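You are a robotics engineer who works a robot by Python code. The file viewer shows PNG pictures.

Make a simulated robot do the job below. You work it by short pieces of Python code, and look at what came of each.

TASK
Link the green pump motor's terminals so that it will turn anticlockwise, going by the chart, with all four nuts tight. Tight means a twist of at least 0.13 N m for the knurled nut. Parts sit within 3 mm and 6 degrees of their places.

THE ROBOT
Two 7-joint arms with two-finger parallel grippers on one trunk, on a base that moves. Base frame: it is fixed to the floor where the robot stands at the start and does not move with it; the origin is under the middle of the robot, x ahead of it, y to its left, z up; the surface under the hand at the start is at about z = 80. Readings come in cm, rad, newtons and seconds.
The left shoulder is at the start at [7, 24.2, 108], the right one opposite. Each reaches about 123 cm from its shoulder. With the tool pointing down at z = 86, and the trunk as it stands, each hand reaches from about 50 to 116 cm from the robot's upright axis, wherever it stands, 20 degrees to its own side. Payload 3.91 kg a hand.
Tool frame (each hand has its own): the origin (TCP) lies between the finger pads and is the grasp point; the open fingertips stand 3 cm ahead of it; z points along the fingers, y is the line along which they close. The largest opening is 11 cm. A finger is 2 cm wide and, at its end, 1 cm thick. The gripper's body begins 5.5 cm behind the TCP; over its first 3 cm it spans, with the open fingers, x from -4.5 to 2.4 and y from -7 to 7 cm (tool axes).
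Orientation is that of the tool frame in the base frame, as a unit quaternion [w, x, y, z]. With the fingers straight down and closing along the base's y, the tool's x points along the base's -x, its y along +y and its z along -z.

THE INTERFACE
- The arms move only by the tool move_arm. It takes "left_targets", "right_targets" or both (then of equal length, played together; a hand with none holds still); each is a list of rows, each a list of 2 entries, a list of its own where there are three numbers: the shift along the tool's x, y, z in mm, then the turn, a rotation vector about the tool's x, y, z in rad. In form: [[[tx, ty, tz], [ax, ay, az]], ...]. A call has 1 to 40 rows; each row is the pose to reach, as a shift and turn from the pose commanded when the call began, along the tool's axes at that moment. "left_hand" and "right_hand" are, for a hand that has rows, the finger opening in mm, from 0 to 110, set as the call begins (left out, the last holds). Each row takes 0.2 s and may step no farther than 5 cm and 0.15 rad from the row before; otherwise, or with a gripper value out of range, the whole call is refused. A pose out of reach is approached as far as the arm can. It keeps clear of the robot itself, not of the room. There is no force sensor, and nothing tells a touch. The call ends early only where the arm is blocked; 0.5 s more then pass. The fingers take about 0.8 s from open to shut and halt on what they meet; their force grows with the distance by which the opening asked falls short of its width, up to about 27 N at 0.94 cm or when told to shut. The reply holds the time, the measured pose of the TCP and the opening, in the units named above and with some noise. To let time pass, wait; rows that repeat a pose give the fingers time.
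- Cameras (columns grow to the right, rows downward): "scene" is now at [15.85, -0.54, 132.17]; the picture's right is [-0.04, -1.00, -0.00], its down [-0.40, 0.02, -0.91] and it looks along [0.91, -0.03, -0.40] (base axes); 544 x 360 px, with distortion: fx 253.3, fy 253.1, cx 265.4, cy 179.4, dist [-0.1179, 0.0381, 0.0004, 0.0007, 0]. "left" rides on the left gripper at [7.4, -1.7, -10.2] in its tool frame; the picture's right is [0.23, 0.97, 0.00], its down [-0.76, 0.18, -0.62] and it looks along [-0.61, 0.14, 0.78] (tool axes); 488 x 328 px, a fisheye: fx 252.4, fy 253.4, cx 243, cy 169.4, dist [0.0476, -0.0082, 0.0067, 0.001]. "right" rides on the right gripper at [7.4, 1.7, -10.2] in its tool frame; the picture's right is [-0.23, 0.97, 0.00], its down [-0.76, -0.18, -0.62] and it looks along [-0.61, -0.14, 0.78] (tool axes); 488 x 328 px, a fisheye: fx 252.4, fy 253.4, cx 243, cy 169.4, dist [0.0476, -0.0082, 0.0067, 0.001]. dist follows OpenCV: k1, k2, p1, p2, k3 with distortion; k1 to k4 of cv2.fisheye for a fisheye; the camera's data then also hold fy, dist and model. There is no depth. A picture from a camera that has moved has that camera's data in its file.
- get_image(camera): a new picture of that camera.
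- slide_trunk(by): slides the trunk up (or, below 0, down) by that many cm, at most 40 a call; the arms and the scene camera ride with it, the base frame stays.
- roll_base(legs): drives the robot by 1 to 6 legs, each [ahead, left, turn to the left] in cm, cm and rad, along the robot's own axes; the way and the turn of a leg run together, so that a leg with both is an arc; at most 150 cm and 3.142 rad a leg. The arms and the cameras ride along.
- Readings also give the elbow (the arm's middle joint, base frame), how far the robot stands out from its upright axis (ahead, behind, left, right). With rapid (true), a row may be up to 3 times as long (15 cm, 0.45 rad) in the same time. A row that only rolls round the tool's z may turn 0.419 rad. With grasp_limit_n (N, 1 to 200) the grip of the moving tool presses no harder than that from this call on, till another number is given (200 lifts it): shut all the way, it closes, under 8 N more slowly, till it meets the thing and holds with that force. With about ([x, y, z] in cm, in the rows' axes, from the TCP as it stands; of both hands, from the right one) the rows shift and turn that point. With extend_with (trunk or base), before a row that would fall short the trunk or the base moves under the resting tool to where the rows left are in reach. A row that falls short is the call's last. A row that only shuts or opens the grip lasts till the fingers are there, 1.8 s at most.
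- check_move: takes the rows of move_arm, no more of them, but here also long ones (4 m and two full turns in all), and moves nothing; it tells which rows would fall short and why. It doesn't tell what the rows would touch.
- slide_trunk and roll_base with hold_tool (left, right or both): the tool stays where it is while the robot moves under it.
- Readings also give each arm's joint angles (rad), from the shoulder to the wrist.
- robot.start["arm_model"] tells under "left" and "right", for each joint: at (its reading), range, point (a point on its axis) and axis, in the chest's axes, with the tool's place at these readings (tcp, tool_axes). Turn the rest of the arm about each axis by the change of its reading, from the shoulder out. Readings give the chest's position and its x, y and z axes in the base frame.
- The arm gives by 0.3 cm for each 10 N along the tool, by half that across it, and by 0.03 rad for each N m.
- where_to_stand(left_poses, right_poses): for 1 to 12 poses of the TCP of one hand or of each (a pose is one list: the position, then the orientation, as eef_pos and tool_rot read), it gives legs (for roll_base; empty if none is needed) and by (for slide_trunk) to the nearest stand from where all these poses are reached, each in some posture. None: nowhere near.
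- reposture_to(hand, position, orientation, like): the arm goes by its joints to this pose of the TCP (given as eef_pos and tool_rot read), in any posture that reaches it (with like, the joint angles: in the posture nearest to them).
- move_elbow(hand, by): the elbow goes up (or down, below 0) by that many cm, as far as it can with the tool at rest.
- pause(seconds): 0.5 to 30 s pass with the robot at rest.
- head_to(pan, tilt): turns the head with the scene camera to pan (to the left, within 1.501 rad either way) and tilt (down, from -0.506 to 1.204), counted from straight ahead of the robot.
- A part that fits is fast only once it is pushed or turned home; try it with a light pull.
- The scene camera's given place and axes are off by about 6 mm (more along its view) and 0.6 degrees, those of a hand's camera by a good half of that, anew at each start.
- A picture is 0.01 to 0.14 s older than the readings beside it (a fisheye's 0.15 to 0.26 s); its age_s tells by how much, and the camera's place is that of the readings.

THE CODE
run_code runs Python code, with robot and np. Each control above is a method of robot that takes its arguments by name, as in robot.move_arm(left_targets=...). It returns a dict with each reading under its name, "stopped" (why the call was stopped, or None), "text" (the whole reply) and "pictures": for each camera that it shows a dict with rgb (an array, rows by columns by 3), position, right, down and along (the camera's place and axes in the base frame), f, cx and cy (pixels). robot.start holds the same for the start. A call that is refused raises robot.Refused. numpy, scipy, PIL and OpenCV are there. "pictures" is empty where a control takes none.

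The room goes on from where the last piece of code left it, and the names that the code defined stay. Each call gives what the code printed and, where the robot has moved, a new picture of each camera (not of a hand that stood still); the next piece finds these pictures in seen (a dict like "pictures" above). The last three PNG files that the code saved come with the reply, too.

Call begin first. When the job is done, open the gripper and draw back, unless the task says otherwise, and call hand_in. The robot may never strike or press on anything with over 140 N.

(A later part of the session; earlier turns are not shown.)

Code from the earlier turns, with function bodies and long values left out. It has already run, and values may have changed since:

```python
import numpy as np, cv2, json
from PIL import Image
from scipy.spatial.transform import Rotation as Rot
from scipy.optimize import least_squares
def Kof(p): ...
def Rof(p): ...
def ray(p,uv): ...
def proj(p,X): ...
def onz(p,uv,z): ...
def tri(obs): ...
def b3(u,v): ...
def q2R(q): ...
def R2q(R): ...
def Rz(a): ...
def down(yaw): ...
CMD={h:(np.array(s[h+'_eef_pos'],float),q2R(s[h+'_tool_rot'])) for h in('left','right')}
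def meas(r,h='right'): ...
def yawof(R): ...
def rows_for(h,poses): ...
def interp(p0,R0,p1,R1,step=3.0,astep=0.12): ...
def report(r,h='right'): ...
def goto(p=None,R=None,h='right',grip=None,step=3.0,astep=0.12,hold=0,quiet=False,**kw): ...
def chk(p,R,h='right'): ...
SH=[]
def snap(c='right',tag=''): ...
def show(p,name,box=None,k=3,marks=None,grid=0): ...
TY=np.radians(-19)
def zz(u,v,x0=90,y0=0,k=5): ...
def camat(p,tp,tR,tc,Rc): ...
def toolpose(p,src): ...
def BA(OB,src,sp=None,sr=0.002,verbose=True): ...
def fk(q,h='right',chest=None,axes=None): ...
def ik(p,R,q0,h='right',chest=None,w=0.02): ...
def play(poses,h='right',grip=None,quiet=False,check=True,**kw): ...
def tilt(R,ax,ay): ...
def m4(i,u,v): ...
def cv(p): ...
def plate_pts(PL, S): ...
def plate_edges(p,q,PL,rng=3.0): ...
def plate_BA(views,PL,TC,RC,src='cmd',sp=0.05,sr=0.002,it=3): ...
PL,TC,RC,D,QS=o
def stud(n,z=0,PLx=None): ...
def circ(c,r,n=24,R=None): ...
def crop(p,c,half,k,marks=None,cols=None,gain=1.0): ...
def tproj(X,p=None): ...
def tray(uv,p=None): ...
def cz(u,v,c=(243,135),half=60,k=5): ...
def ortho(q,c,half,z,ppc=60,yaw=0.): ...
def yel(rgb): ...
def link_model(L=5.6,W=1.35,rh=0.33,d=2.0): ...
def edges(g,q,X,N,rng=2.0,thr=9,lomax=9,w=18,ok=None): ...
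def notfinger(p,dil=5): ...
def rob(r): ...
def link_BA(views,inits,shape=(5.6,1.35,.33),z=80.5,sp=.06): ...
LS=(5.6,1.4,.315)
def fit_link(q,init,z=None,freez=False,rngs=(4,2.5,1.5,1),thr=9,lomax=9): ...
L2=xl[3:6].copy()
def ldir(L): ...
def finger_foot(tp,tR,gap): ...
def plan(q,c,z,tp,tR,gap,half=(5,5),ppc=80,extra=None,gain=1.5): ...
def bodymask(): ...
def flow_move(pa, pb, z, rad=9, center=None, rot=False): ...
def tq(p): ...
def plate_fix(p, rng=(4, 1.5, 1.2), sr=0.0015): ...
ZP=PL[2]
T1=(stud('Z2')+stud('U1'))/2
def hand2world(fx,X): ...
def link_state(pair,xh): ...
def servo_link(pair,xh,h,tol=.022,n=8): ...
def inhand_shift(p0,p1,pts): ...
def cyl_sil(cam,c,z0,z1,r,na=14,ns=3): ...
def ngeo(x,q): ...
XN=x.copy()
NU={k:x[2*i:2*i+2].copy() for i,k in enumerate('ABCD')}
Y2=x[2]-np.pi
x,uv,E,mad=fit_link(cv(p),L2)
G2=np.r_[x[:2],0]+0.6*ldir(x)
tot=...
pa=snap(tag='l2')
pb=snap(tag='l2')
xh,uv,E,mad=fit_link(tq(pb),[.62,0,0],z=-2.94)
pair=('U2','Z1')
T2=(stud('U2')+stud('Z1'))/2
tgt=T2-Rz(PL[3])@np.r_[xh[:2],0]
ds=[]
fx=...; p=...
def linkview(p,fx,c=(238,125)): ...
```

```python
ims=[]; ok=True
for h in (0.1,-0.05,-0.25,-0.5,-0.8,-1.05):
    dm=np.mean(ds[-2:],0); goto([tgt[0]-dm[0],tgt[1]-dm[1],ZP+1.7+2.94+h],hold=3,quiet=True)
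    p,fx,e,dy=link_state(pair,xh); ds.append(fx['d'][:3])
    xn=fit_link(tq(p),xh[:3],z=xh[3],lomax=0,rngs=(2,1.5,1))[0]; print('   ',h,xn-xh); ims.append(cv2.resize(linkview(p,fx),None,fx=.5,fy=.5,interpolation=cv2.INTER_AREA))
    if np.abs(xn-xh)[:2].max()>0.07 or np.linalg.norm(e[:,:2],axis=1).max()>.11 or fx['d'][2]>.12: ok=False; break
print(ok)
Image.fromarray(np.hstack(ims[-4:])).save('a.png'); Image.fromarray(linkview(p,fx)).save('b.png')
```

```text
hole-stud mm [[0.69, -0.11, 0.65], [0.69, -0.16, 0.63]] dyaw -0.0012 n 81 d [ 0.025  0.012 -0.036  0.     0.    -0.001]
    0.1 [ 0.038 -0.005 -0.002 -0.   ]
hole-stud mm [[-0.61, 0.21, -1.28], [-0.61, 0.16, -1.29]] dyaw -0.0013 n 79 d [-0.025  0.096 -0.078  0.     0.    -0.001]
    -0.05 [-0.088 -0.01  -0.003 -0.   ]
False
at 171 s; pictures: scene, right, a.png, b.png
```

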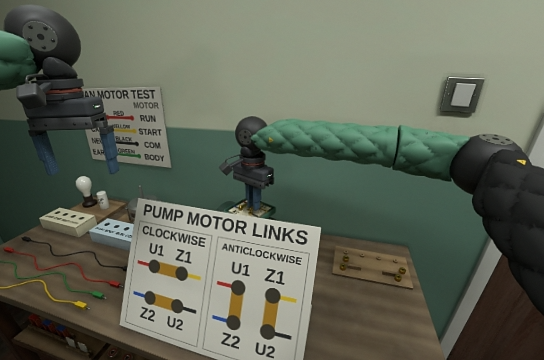

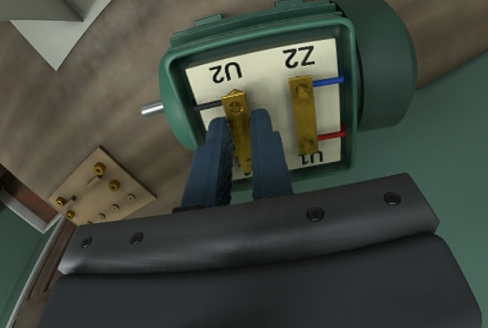

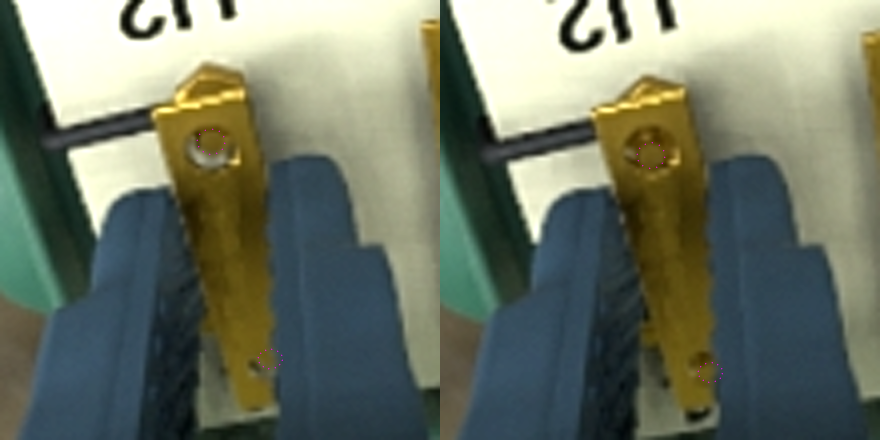

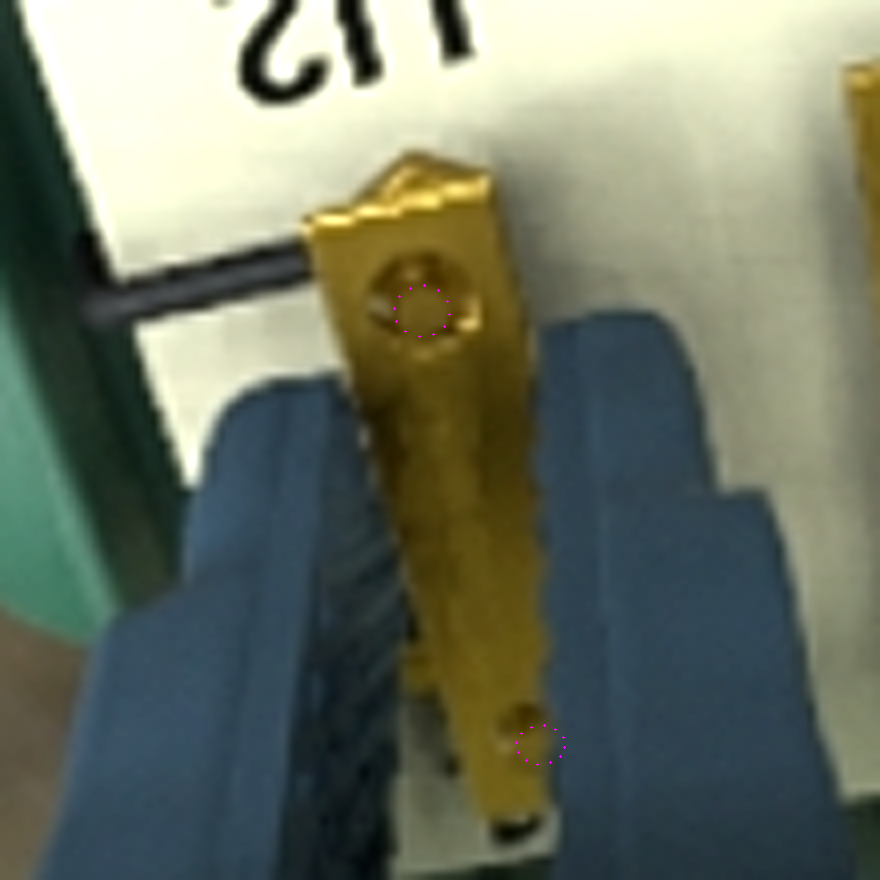

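```python
ims=[]; ok=True
for h in (-0.25,-0.5,-0.8,-1.05):
    dm=np.mean(ds[-3:],0); goto([tgt[0]-dm[0],tgt[1]-dm[1],ZP+1.7+2.94+h+.03],hold=3,quiet=True)
    p,fx,e,dy=link_state(pair,xh); ds.append(fx['d'][:3])
    xn=fit_link(tq(p),xh[:3],z=xh[3],lomax=0,rngs=(2,1.5,1))[0]; print('   ',h,xn-xh); ims.append(cv2.resize(linkview(p,fx),None,fx=.5,fy=.5,interpolation=cv2.INTER_AREA))
    if np.abs(xn-xh)[1]>0.07 or np.linalg.norm(e[:,:2],axis=1).max()>.11 or fx['d'][2]>.1: ok=False; break
print(ok)
Image.fromarray(np.hstack(ims[-4:])).save('a.png'); Image.fromarray(linkview(p,fx)).save('b.png')
```

```text
hole-stud mm [[-0.56, 0.19, -2.73], [-0.56, 0.15, -2.73]] dyaw -0.0010 n 80 d [-0.034  0.11  -0.053 -0.     0.    -0.   ]
    -0.25 [-0.092  0.001  0.    -0.   ]
hole-stud mm [[0.25, 0.19, -5.51], [0.25, 0.14, -5.51]] dyaw -0.0011 n 79 d [ 0.019  0.069 -0.081  0.     0.    -0.   ]
    -0.5 [-0.058 -0.011 -0.003 -0.   ]
hole-stud mm [[0.2, 0.3, -8.19], [0.2, 0.25, -8.21]] dyaw -0.0012 n 80 d [ 0.02   0.099 -0.049  0.     0.    -0.   ]
    -0.8 [-0.04  -0.002  0.002  0.   ]
hole-stud mm [[0.56, -0.14, -10.67], [0.56, -0.19, -10.7]] dyaw -0.0013 n 81 d [ 0.035  0.042 -0.048  0.001  0.    -0.001]
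    -1.05 [-0.044 -0.004 -0.001 -0.   ]
True
at 175 s; pictures: scene, right, a.png, b.png
```

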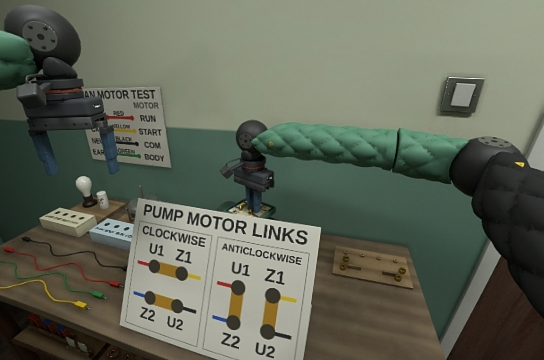

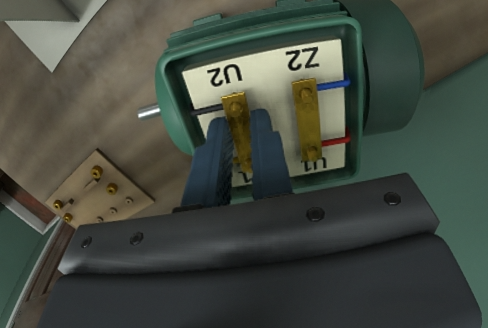

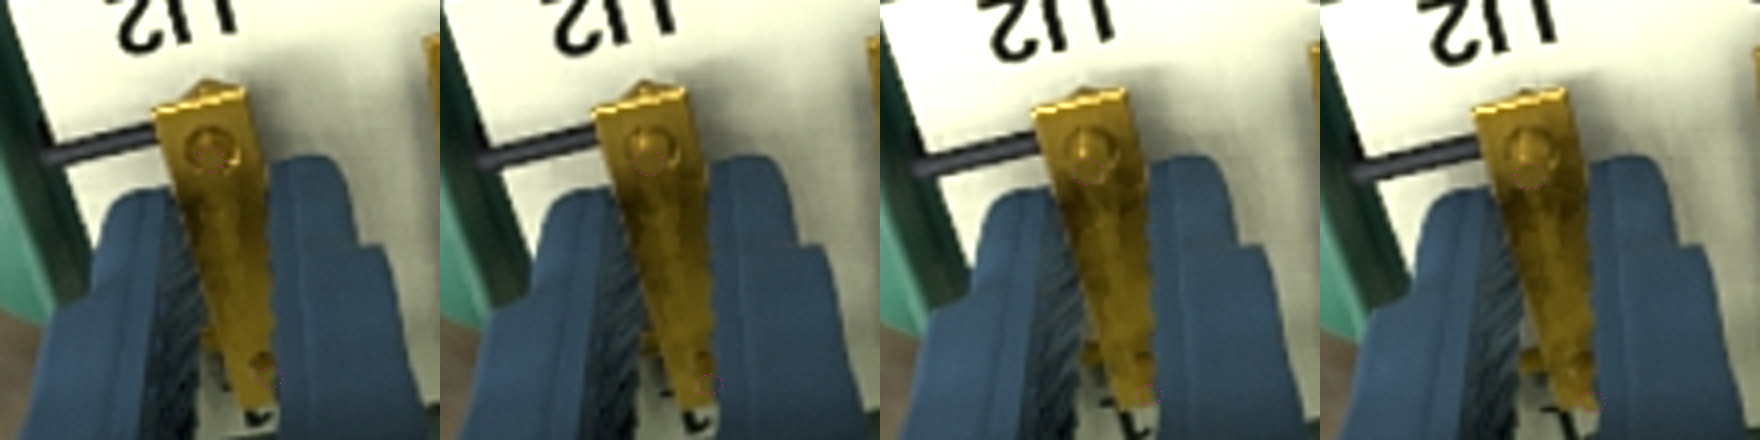

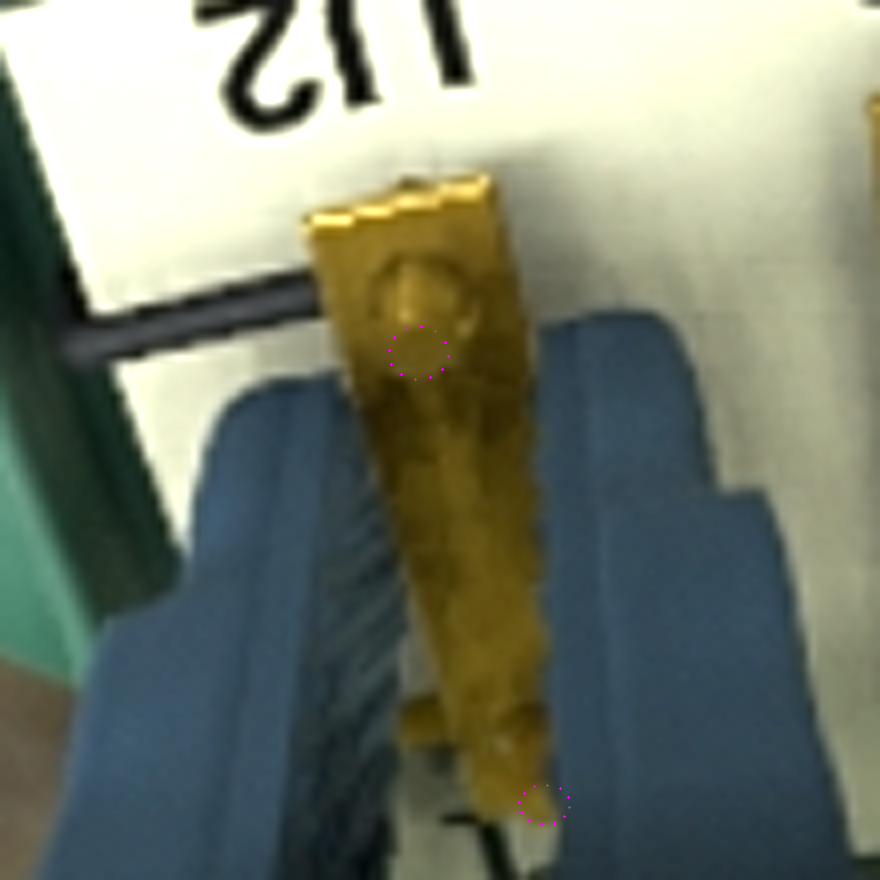

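```python
r=goto(grip=20,hold=5,quiet=True)
r=goto([tgt[0],tgt[1],102.5],step=.7,quiet=True)
W=[]
for pp,R in (([83.6,2.4,102],down(PL[3])),([83.6,2.4,102],down(PL[3]-1.57)),([82,0.5,102],tilt(down(PL[3]-1.57),0,-.35))):
    r=goto(pp,R,grip=110,hold=4); p=snap(tag='chk'); fx=plate_fix(p); W.append(fx['q']); print(fx['d'],fx['n'])
for T in (T1,T2):
    P,N=link_model(*LS); x=np.r_[T[:2],ZP+.58,0,0,PL[3]]
    geo=lambda x:(P@Rot.from_euler('xyz',x[3:]).as_matrix().T+x[:3],N@Rz(x[5]).T)
    for rg in(3,1.5,1):
        Es=[edges(yel(q['rgb']),q,*geo(x),rg,ok=notfinger(q),lomax=0) for q in W]
        o=least_squares(lambda x:np.r_[rob(np.concatenate([((proj(q,geo(x)[0])[E[:,0].astype(int)]-E[:,1:3])*E[:,3:]).sum(1) for q,E in zip(W,Es)])/.3),x[3]/.05],x); x=o.x
    print('link offset',x-np.r_[T[:2],ZP,0,0,PL[3]],[len(E) for E in Es])
Image.fromarray(np.hstack([crop(q,proj(q,PL[:3]),60,5,gain=1.2) for q in W])).save('a.png')
```

```text
t=179.2 pos [ 83.66   2.42 101.87] err(mm) [ 0.6  0.2 -1.3] rot err [-0.003  0.003  0.   ] yaw -0.704 gap 10.98 j [1.77, 0.384, -1.637, 1.51, -1.393, 1.588, -1.318] elb [57.57, -41.05, 120.2] 
[-0.05   0.129 -0.073 -0.     0.    -0.   ] 106
t=182.9 pos [ 83.61   2.54 101.98] err(mm) [ 0.1  1.4 -0.2] rot err [-0.003  0.003 -0.   ] yaw -2.275 gap 10.98 j [1.836, 0.379, -1.728, 1.51, -1.326, 1.525, 0.239] elb [57.17, -40.78, 123.1] 
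[-0.012  0.167  0.004 -0.001  0.001 -0.   ] 105
t=184.4 pos [ 82.11   0.42 102.06] err(mm) [ 1.1 -0.8  0.6] rot err [-0.001  0.002 -0.002] yaw -2.276 gap 10.98 j [1.874, 0.295, -1.829, 1.408, -1.194, 1.796, 0.195] elb [57.63, -36.4, 125.0] 
[ 0.019  0.023  0.055 -0.    -0.     0.   ] 68
link offset [ 0.057  0.011  0.648 -0.105  0.008  0.002] [47, 49, 36]
link offset [ 0.032 -0.035  0.706  0.009 -0.019 -0.001] [51, 25, 21]
at 184 s; pictures: scene, right, a.png
```

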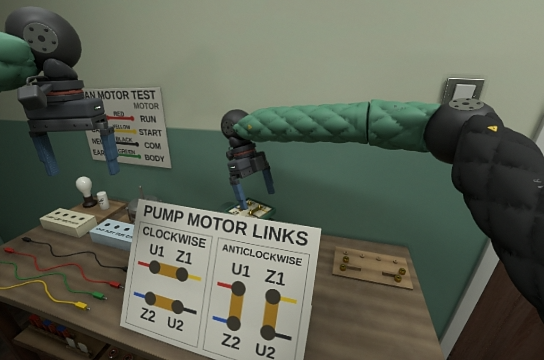

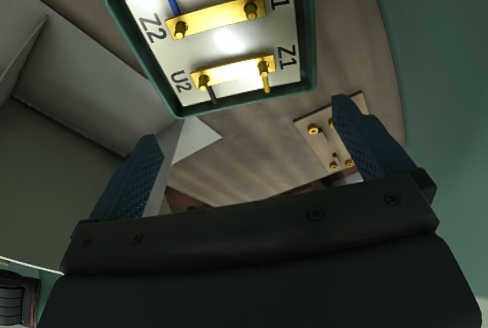

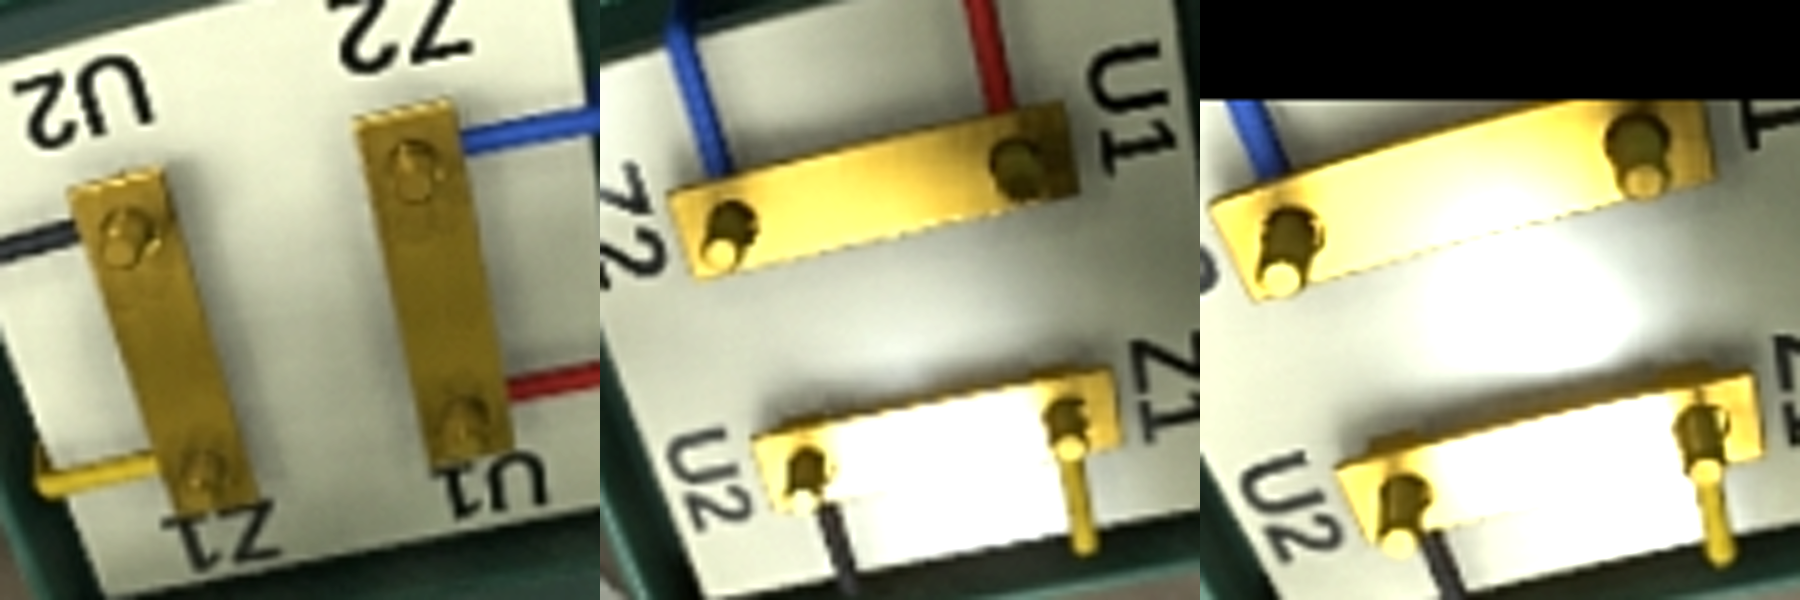

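```python
goto([83,1,111],down(-1.6),quiet=True)
goto([73,-32,111],down(TY),quiet=True)
r=goto([72.5,-33,92],down(TY),hold=4); pov=snap(tag='ov')
NZ0,NZ1,NR=XN[8:11]
def fit_nut(q,c,z0=NZ0,z1=NZ1,rngs=(4,2.5,1.5,1),lomax=9,freez=False,thr=8):
    x=np.r_[c[:2],0.]; g=yel(q['rgb']); ok=notfinger(q)
    geo=lambda x:cyl_sil(q['position'],x[:2],z0+x[2],z1+x[2],NR,18)
    for rg in rngs:
        E=edges(g,q,*geo(x),rg,ok=ok,thr=thr,lomax=lomax)
        o=least_squares(lambda x:np.r_[rob(((proj(q,geo(x)[0])[E[:,0].astype(int)]-E[:,1:3])*E[:,3:]).sum(1)/.4),x[2]/(1 if freez else .001)],x,x_scale='jac'); x=o.x
    return x,proj(q,geo(x)[0]),E,np.median(np.abs(o.fun))*.4
NU['D']=np.array([69.85,-41.3])
for k in 'ABCD':
    x,uv,E,mad=fit_nut(cv(pov),NU[k]); print(k,x,x[:2]-NU[k],len(E),mad); NU[k]=x[:2]
GY={'A':TY-np.pi/2,'B':TY,'C':TY,'D':TY-np.pi/2}
im,topx=ortho(cv(pov),(72.5,-33),(8,12.5),81.1,60); im=np.clip(im*1.5,0,255).astype(np.uint8)
for k in 'ABCD':
    for F_ in finger_foot(np.r_[NU[k],84],down(GY[k]),2.6): cv2.polylines(im,[topx(F_).round().astype(np.int32)],True,(0,255,255),1)
Image.fromarray(im).save('a.png')
```

```text
t=192.4 pos [ 72.63 -33.06  91.97] err(mm) [ 1.3 -0.6 -0.3] rot err [ 0.     0.002 -0.   ] yaw -0.332 gap 10.98 j [1.658, 1.047, -1.655, 1.93, -1.538, 1.543, -1.929] elb [37.16, -69.41, 112.62] 
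A [ 72.422 -24.271  -0.   ] [-0.184  0.173] 42 0.1669281134359376
B [ 75.786 -26.26   -0.   ] [-0.186  0.163] 42 0.09200626664711736
C [ 66.948 -38.595  -0.   ] [-0.169  0.101] 41 0.151757791887488
D [ 69.562 -41.273  -0.   ] [-0.288  0.027] 42 0.11892299121544658
at 192 s; pictures: scene, right, a.png
```

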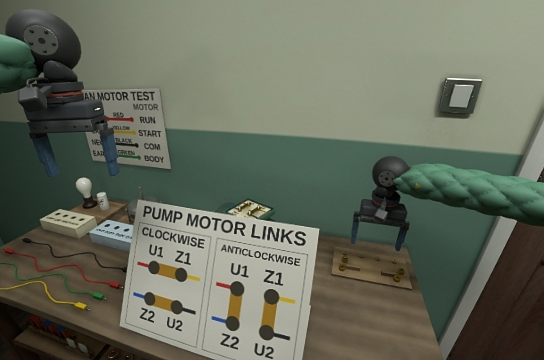

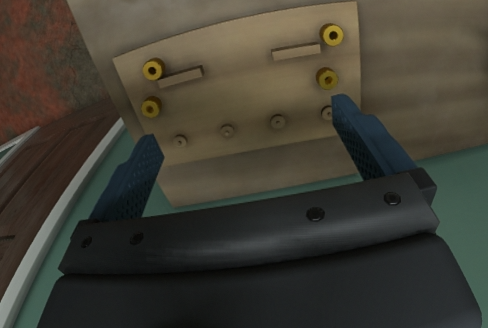

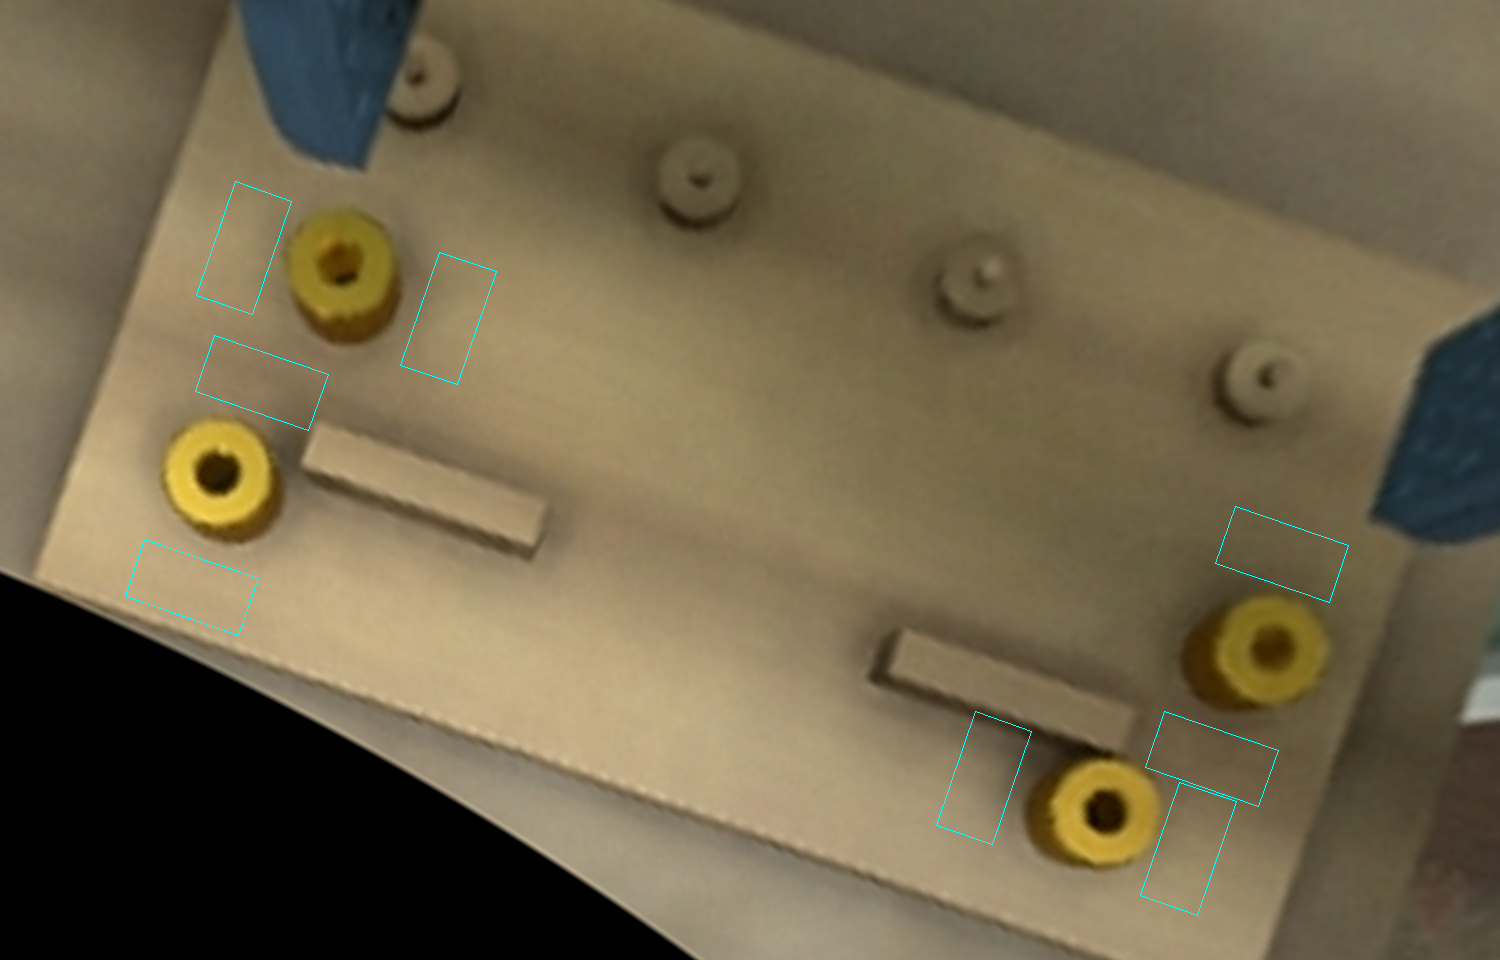

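```python
TIP=3.03; NH0,NH1=-TIP+(NZ0-80.71),-TIP+(NZ1-80.71)
def nut_approach(k,yaw,opening=27):
    c=NU[k].copy()
    goto([*c,88],down(yaw),grip=opening,hold=3,quiet=True)
    ims=[]
    for z in (86.2,85.2,84.3):
        p=snap(tag='n'); x,uv,E,mad=fit_nut(cv(p),c)
        print('z',p['cp'][2],'nut',x[:2],'in tool mm',(p['cR'].T@np.r_[x[:2]-p['cp'][:2],0])[:2]*10,len(E),round(mad,2))
        ims.append(crop(p,(240,115),55,5,[uv],gain=1.6))
        if len(E)<12 or np.linalg.norm(x[:2]-c)>.45:
            Image.fromarray(np.hstack(ims)).save('a.png'); raise RuntimeError('nut not where expected')
        c=x[:2] if z>86 else (c+x[:2])/2
        goto([*c,z],hold=3,quiet=True)
    pa=snap(tag='n'); x,uv,E,mad=fit_nut(cv(pa),c); print('z 84.3 in tool mm',(pa['cR'].T@np.r_[x[:2]-pa['cp'][:2],0])[:2]*10,len(E))
    if np.linalg.norm(x[:2]-c)>.3: raise RuntimeError('nut moved')
    c=(c+x[:2])/2; tot=np.zeros(3)
    for z in (84.0,83.8,83.65,83.55,83.45):
        r=goto([*c,z],hold=3,quiet=True); pb=snap(tag='n'); d,ro,n=flow_move(pa,pb,80.9); tot+=d
        print(z,'step',d,n,'tcp',r['right_eef_pos']); pa=pb
        if z<83.7 and d[2]>-.3: print('touch'); break
    x,uv,E,mad=fit_nut(tq(pb),[0,0],NH0,NH1); print('nut in hand frame',x,len(E),mad)
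    ims=ims[1:]+[crop(pb,(240,115),55,5,[uv],gain=1.6)]
    Image.fromarray(np.hstack(ims)).save('a.png'); return x
def nut_grip(x0):
    r=goto(grip=0,hold=8,grasp_limit_n=20); pa=snap(tag='n')
    pc=CMD['right'][0]; r=goto([*pc[:2],87],step=.5,hold=3); pb=snap(tag='n')
    xa=fit_nut(tq(pa),[x0[0],0],NH0,NH1,rngs=(2,1.5,1))[0]
    x,uv,E,mad=fit_nut(tq(pb),[x0[0],0],NH0,NH1,rngs=(2,1.5,1)); print('closed',xa,'lifted',x,len(E),mad)
    Image.fromarray(np.hstack([crop(pa,(240,125),35,11,gain=1.8),crop(pb,(240,125),35,11,[uv,proj(tq(pb),circ([*x[:2],NH1+.05],.33,12))],gain=1.8)])).save('b.png')
    return x
x0=nut_approach('B',TY)
```

```text
z 88.0 nut [ 75.758 -26.486] in tool mm [-0.471 -2.225] 42 0.08
z 86.2 nut [ 75.748 -26.354] in tool mm [0.523 1.22 ] 42 0.13
z 85.2 nut [ 75.839 -26.424] in tool mm [-0.822  0.237] 42 0.13
z 84.3 in tool mm [-1.585  0.005] 42
84.0 step [ 0.953 -0.318 -2.375] 46 tcp [75.97, -26.39, 84.06]
83.8 step [ 0.019  0.559 -1.518] 52 tcp [76.04, -26.33, 83.86]
83.65 step [ 0.107  0.089 -0.734] 50 tcp [75.82, -26.45, 83.69]
83.55 step [-0.023 -0.083 -0.071] 45 tcp [75.79, -26.46, 83.69]
touch
nut in hand frame [ 0.023 -0.035 -0.   ] 42 0.13681968066763953
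at 201 s; pictures: scene, right, a.png
```

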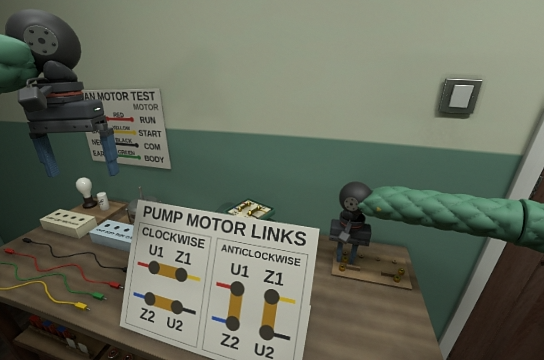

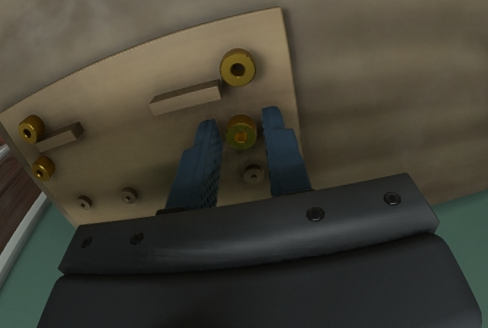

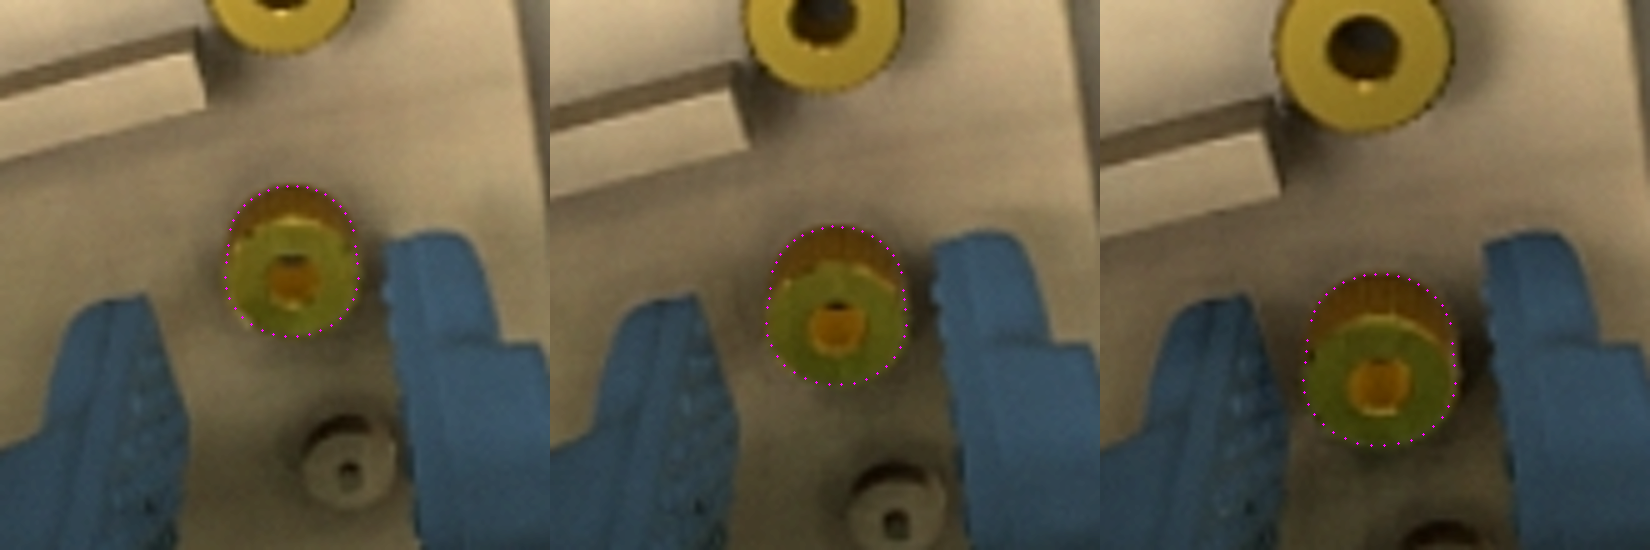

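```python
xn=nut_grip(x0)
```

```text
t=204.0 pos [ 75.79 -26.4   83.69] err(mm) [-0.8  0.5  1.4] rot err [0.    0.    0.002] yaw -0.330 gap 1.66 j [1.546, 0.908, -1.67, 1.854, -1.625, 1.456, -1.859] elb [43.1, -64.5, 109.37] 
t=206.4 pos [ 75.76 -26.45  86.98] err(mm) [-1.1 -0.  -0.2] rot err [0.    0.    0.002] yaw -0.330 gap 1.66 j [1.576, 0.915, -1.646, 1.864, -1.595, 1.497, -1.859] elb [42.86, -64.63, 110.45] 
closed [ 0.044 -0.004  0.   ] lifted [0.045 0.007 0.   ] 25 0.13043573544168102
at 206 s; pictures: scene, right, b.png
```

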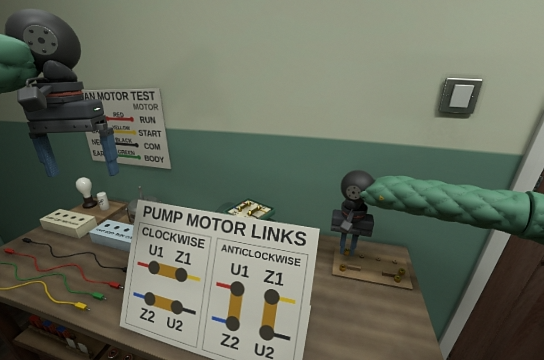

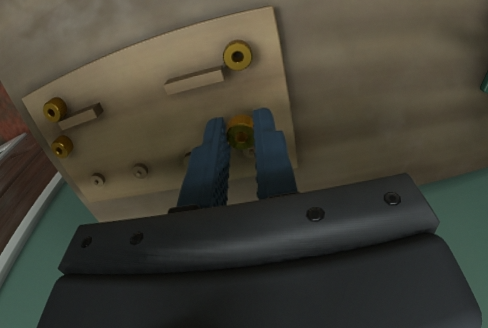

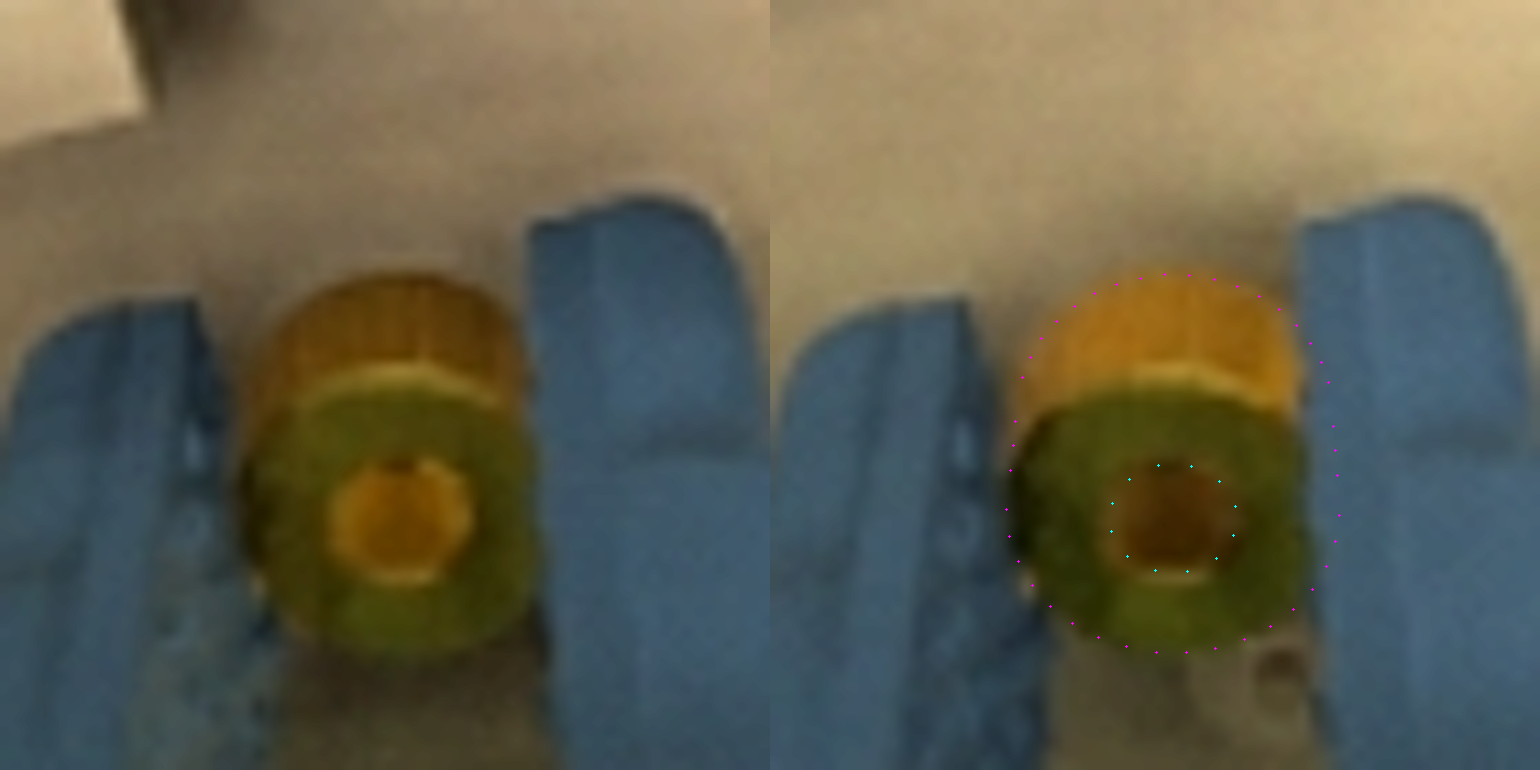

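```python
Y0=0.75
def nut_state(name,xn,verbose=True):
    p=snap(tag='ns'); fx=plate_fix(p)
    b=hand2world(fx,[xn[0],xn[1],-TIP])[0]; e=b-stud(name,0)
    fx['e']=e
    if verbose: print('cmd z %.2f yaw %.2f | nut-stud mm'%(p['cp'][2],yawof(p['cR'])),np.round(e[:2]*10,2),'tip above plate mm %.2f'%(e[2]*10),'d',np.round(fx['d'][:3]*10,2),np.round(fx['d'][3:]*1000,1),'n',fx['n'],'sd',np.round(fx['sd'][:3]*10,2),'gap',p['gap'])
    return p,fx
def nutview(p,fx,name,k=6,half=45):
    return crop(p,(240,122),half,k,[proj(fx['q'],circ(stud(name,1.7),.2,12)),fx['E'][:,1:3]],gain=1.5)
def tcp_for(name,xn,yaw,h,dm=np.zeros(3)):
    return stud(name,h+TIP)-Rz(yaw)@np.r_[xn[:2],0]-dm
def nut_carry(name,xn):
    pc=CMD['right'][0]; goto([*pc[:2],111],step=2.5,quiet=True)
    t=tcp_for(name,xn,Y0,3.2)
    goto([t[0],t[1],111],down(Y0),step=2.5,quiet=True)
    r=goto(t,step=1.5,hold=4); ds=[]; ims=[]
    p,fx=nut_state(name,xn); ds.append(fx['d'][:3]); ims.append(nutview(p,fx,name))
    x,uv,E,mad=fit_nut(tq(p),xn,NH0,NH1,rngs=(2,1.5,1),lomax=0); print('in hand',x,len(E))
    for h in (2.5,2.15,1.95):
        goto(tcp_for(name,xn,Y0,h,np.mean(ds[-2:],0)),hold=3,quiet=True)
        p,fx=nut_state(name,xn); ds.append(fx['d'][:3])
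    ims.append(nutview(p,fx,name)); Image.fromarray(np.hstack(ims)).save('a.png'); return ds
ds=nut_carry('Z2',xn)
```

```text
t=215.4 pos [ 83.27   5.18 101.25] err(mm) [-1.2 -0.5  0.9] rot err [ 0.     0.    -0.005] yaw 0.745 gap 1.66 j [1.709, 0.349, -1.559, 1.497, -1.454, 1.63, -2.735] elb [58.68, -39.39, 117.32] 
cmd z 101.16 yaw 0.75 | nut-stud mm [-1.31  0.8 ] tip above plate mm 32.46 d [-1.3   0.78  0.46] [ 0.7  0.6 -3.9] n 90 sd [0.08 0.08 0.1 ] gap 1.66
in hand [ 0.054 -0.014 -0.   ] 10
cmd z 100.41 yaw 0.75 | nut-stud mm [ 0.48 -1.13] tip above plate mm 24.96 d [-0.81 -0.36  0.42] [ 0.5  0.4 -4.4] n 88 sd [0.08 0.07 0.11] gap 1.66
cmd z 100.06 yaw 0.75 | nut-stud mm [-0.29 -0.04] tip above plate mm 21.65 d [-1.33  0.17  0.59] [ 0.3  0.5 -4.7] n 89 sd [0.07 0.07 0.11] gap 1.66
cmd z 99.86 yaw 0.75 | nut-stud mm [-0.05 -0.08] tip above plate mm 19.60 d [-1.1  -0.17  0.61] [-0.1  0.6 -4.5] n 89 sd [0.07 0.07 0.11] gap 1.66
at 218 s; pictures: scene, right, a.png
```

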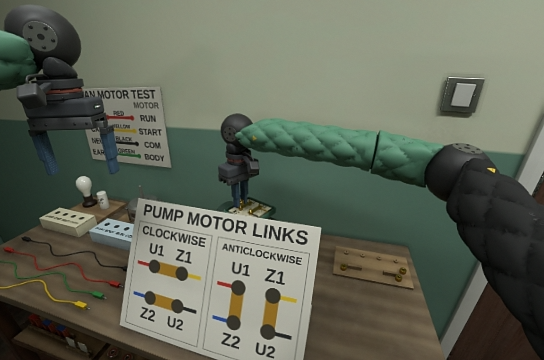

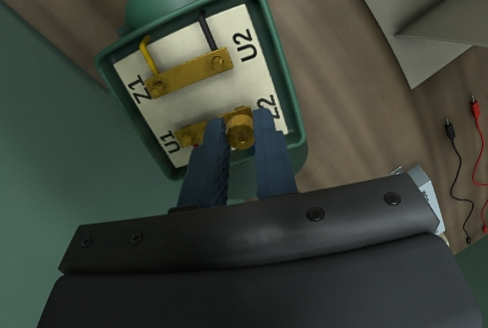

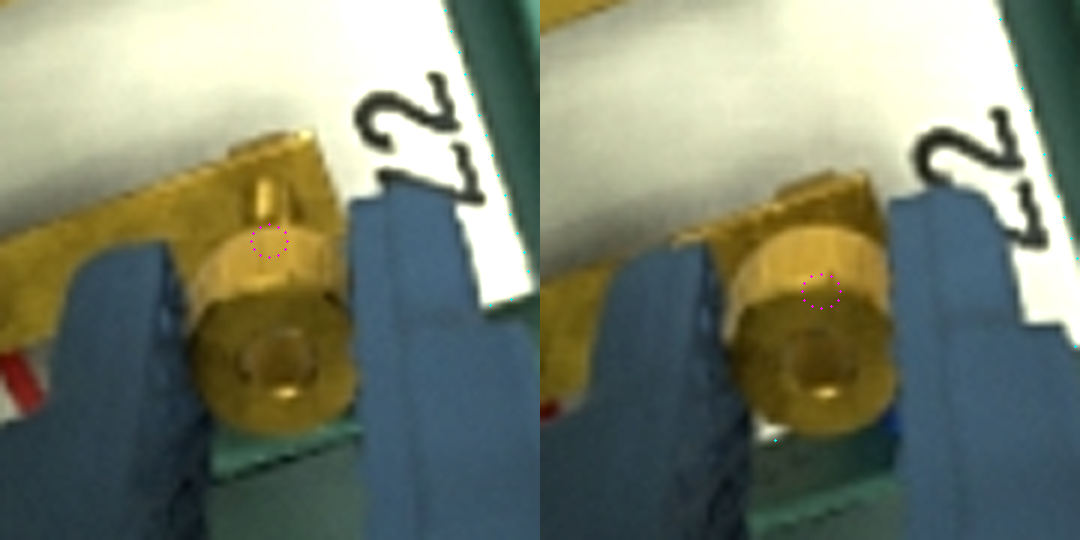

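```python
def nut_lower(name,xn,ds,hs=(1.8,1.68,1.56,1.44,1.32,1.2,1.08,.96,.84)):
    dm=np.mean(ds[-3:],0); ims=[]
    for h in hs:
        goto(tcp_for(name,xn,Y0,h,dm),hold=3,quiet=True)
        p,fx=nut_state(name,xn); ims.append(nutview(p,fx,name,6,30))
        if fx['e'][2]-h>.13: print('resting'); break
        if np.linalg.norm(fx['e'][:2])>.04 and h>1.6: dm[:2]=(dm[:2]+fx['d'][:2])/2
    Image.fromarray(np.hstack(ims[-5:])).save('a.png'); return dm,h,fx
dm,h,fx=nut_lower('Z2',xn,ds)
```

```text
cmd z 99.71 yaw 0.75 | nut-stud mm [ 0.96 -0.06] tip above plate mm 18.02 d [-0.11 -0.2   0.56] [ 0.5  0.4 -4.3] n 87 sd [0.07 0.06 0.1 ] gap 1.66
cmd z 99.59 yaw 0.75 | nut-stud mm [ 0.15 -0.08] tip above plate mm 16.30 d [-0.44 -0.25  0.04] [ 0.4  0.6 -4.7] n 91 sd [0.07 0.06 0.09] gap 1.66
cmd z 99.47 yaw 0.75 | nut-stud mm [ 0.42 -0.08] tip above plate mm 14.94 d [-0.16 -0.26 -0.12] [ 0.6  0.6 -4.4] n 92 sd [0.06 0.06 0.09] gap 1.66
cmd z 99.35 yaw 0.75 | nut-stud mm [ 0.62 -0.08] tip above plate mm 13.39 d [ 0.03 -0.24 -0.47] [ 0.2  0.3 -4.5] n 92 sd [0.06 0.05 0.08] gap 1.66
cmd z 99.23 yaw 0.75 | nut-stud mm [0.6  0.06] tip above plate mm 12.73 d [ 0.01 -0.12  0.08] [ 0.6  0.2 -4.5] n 92 sd [0.06 0.05 0.08] gap 1.66
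cmd z 99.11 yaw 0.75 | nut-stud mm [0.62 0.08] tip above plate mm 12.05 d [ 0.04 -0.1   0.59] [ 0.7  0.7 -4.4] n 92 sd [0.06 0.05 0.08] gap 1.66
cmd z 98.99 yaw 0.75 | nut-stud mm [0.34 0.35] tip above plate mm 11.36 d [-0.24  0.17  1.11] [ 0.8  0.6 -4.4] n 92 sd [0.06 0.05 0.08] gap 1.66
cmd z 98.87 yaw 0.75 | nut-stud mm [0.34 0.36] tip above plate mm 11.36 d [-0.25  0.17  2.3 ] [ 1.1  0.2 -4.3] n 92 sd [0.06 0.05 0.08] gap 1.66
resting
at 225 s; pictures: scene, right, a.png
```

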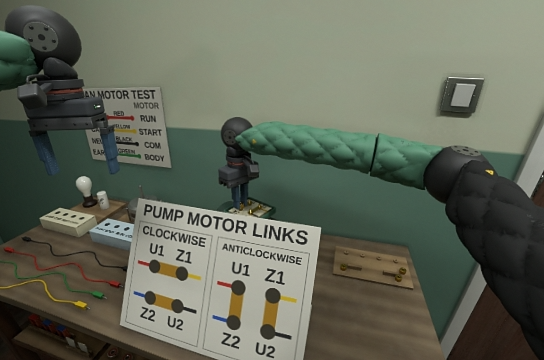

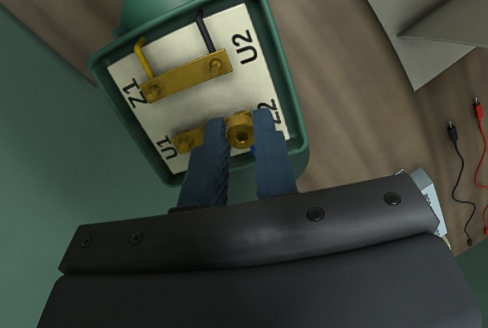

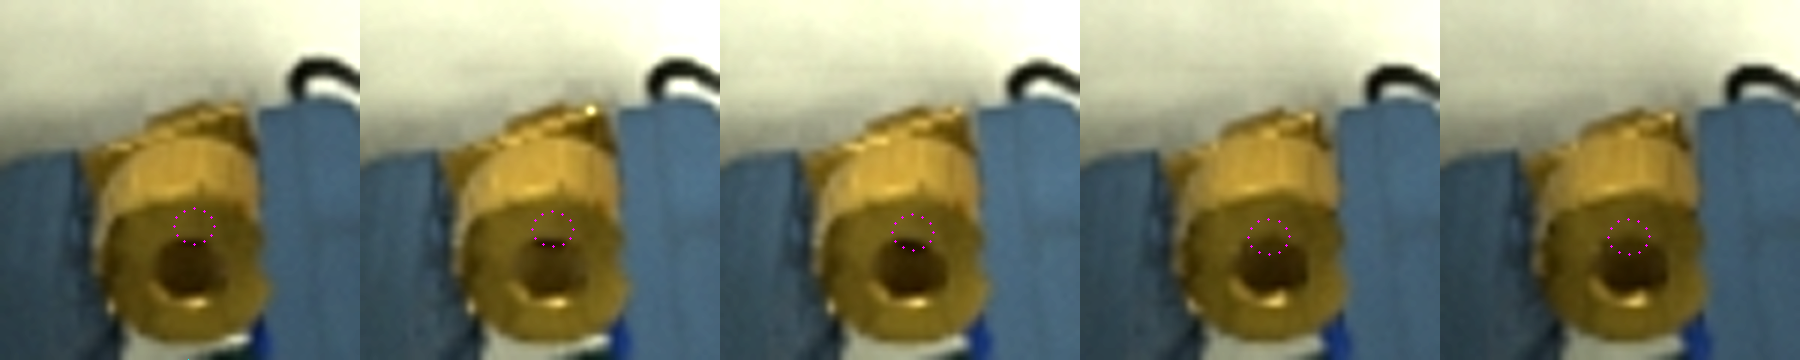

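```python
ns=[p for p in SH if p.get('tag')=='ns']
def nm(p): return [proj(tq(p),cyl_sil(tq(p)['position'],xn[:2],NH0,NH1,NR,12)[0]),proj(tq(p),circ([*xn[:2],NH1+.05],.35,12)),proj(tq(p),circ([*xn[:2],NH1],NR,24))]
sel=[SH[ns[0]['i']-1],ns[0],ns[4],ns[6],ns[8],ns[9],ns[10],ns[11]]
o=[crop(p,(241,131),22,10,nm(p),gain=1.7) for p in sel]
Image.fromarray(np.vstack([np.hstack(o[:4]),np.hstack(o[4:])])).save('a.png')
```

```text
at 225 s; pictures: a.png
```

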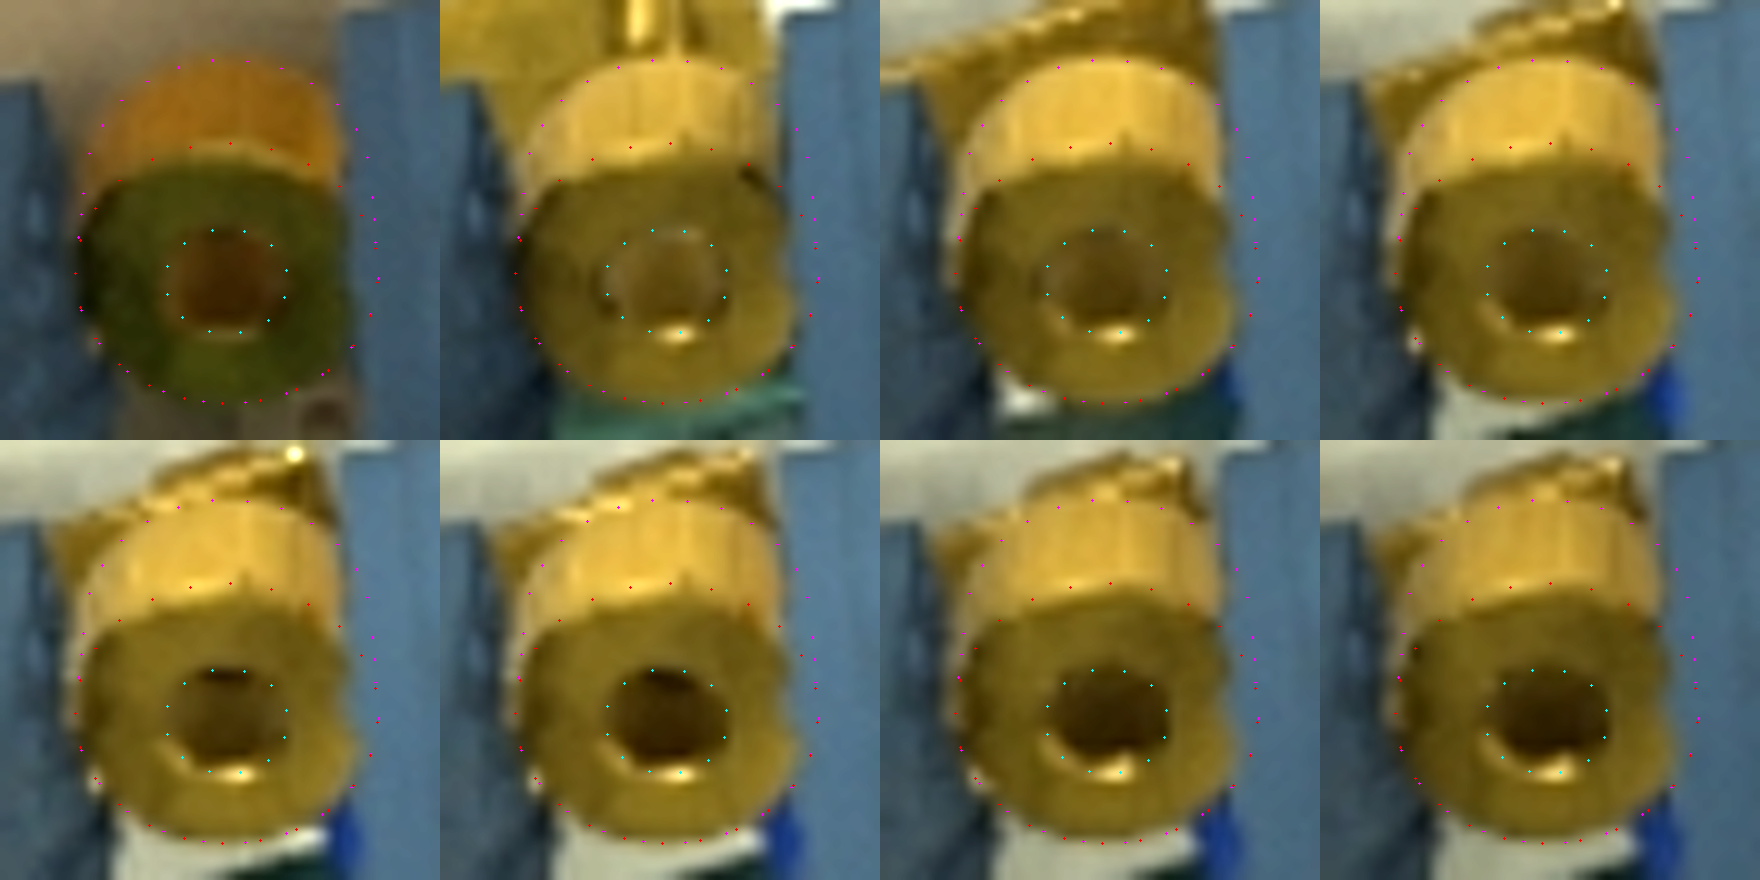

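```python
def turn(name,xn,y1,h1,dm,astep=.14,hold=3,**kw):
    pc,Rc=CMD['right']; y0=yawof(Rc)
    h0=pc[2]+dm[2]-ZP-TIP; n=max(1,int(np.ceil(abs(y1-y0)/astep)))
    ps=[(tcp_for(name,xn,y0+(y1-y0)*i/n,h0+(h1-h0)*i/n,dm),down(y0+(y1-y0)*i/n)) for i in range(1,n+1)]
    r=play(ps+[ps[-1]]*hold,quiet=True,**kw)
    if r['stopped']: raise RuntimeError(r['stopped'])
    return r
dm=np.array([-0.03,-0.01,0.0]); xn=np.array([0.03,0,0]); ims=[]
hh=fx['e'][2]
for y in (0.0,-0.8,-1.6,-2.4):
    r=turn('Z2',xn,y,hh-.15,dm); p,fx=nut_state('Z2',xn); hh=fx['e'][2]; ims.append(crop(p,(241,128),27,8,gain=1.6)); print('    j',r['right_joint angles'])
Image.fromarray(np.hstack(ims)).save('a.png')
```

```text
cmd z 98.95 yaw -0.00 | nut-stud mm [0.2  0.07] tip above plate mm 11.32 d [-0.11 -0.05  1.47] [ 0.8 -0.4 -1. ] n 85 sd [0.06 0.05 0.07] gap 1.66
    j [1.698, 0.349, -1.592, 1.503, -1.463, 1.593, -1.988]
cmd z 98.94 yaw -0.80 | nut-stud mm [ 0.11 -0.15] tip above plate mm 11.17 d [-0.2  -0.23  1.34] [-0.7 -0.3  2.1] n 77 sd [0.06 0.05 0.1 ] gap 1.66
    j [1.73, 0.344, -1.628, 1.496, -1.428, 1.578, -1.199]
cmd z 98.93 yaw -1.60 | nut-stud mm [0.16 0.01] tip above plate mm 10.70 d [-0.11 -0.06  1.03] [-1.2  0.9 -2.5] n 52 sd [0.1  0.09 0.14] gap 1.63
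    j [1.745, 0.346, -1.658, 1.499, -1.415, 1.552, -0.396]
cmd z 98.88 yaw -2.40 | nut-stud mm [0.08 0.08] tip above plate mm 10.47 d [-0.18  0.    1.27] [-0.8  1.1 -1.1] n 88 sd [0.06 0.05 0.07] gap 1.63
    j [1.772, 0.342, -1.695, 1.496, -1.381, 1.525, 0.396]
at 233 s; pictures: scene, right, a.png
```

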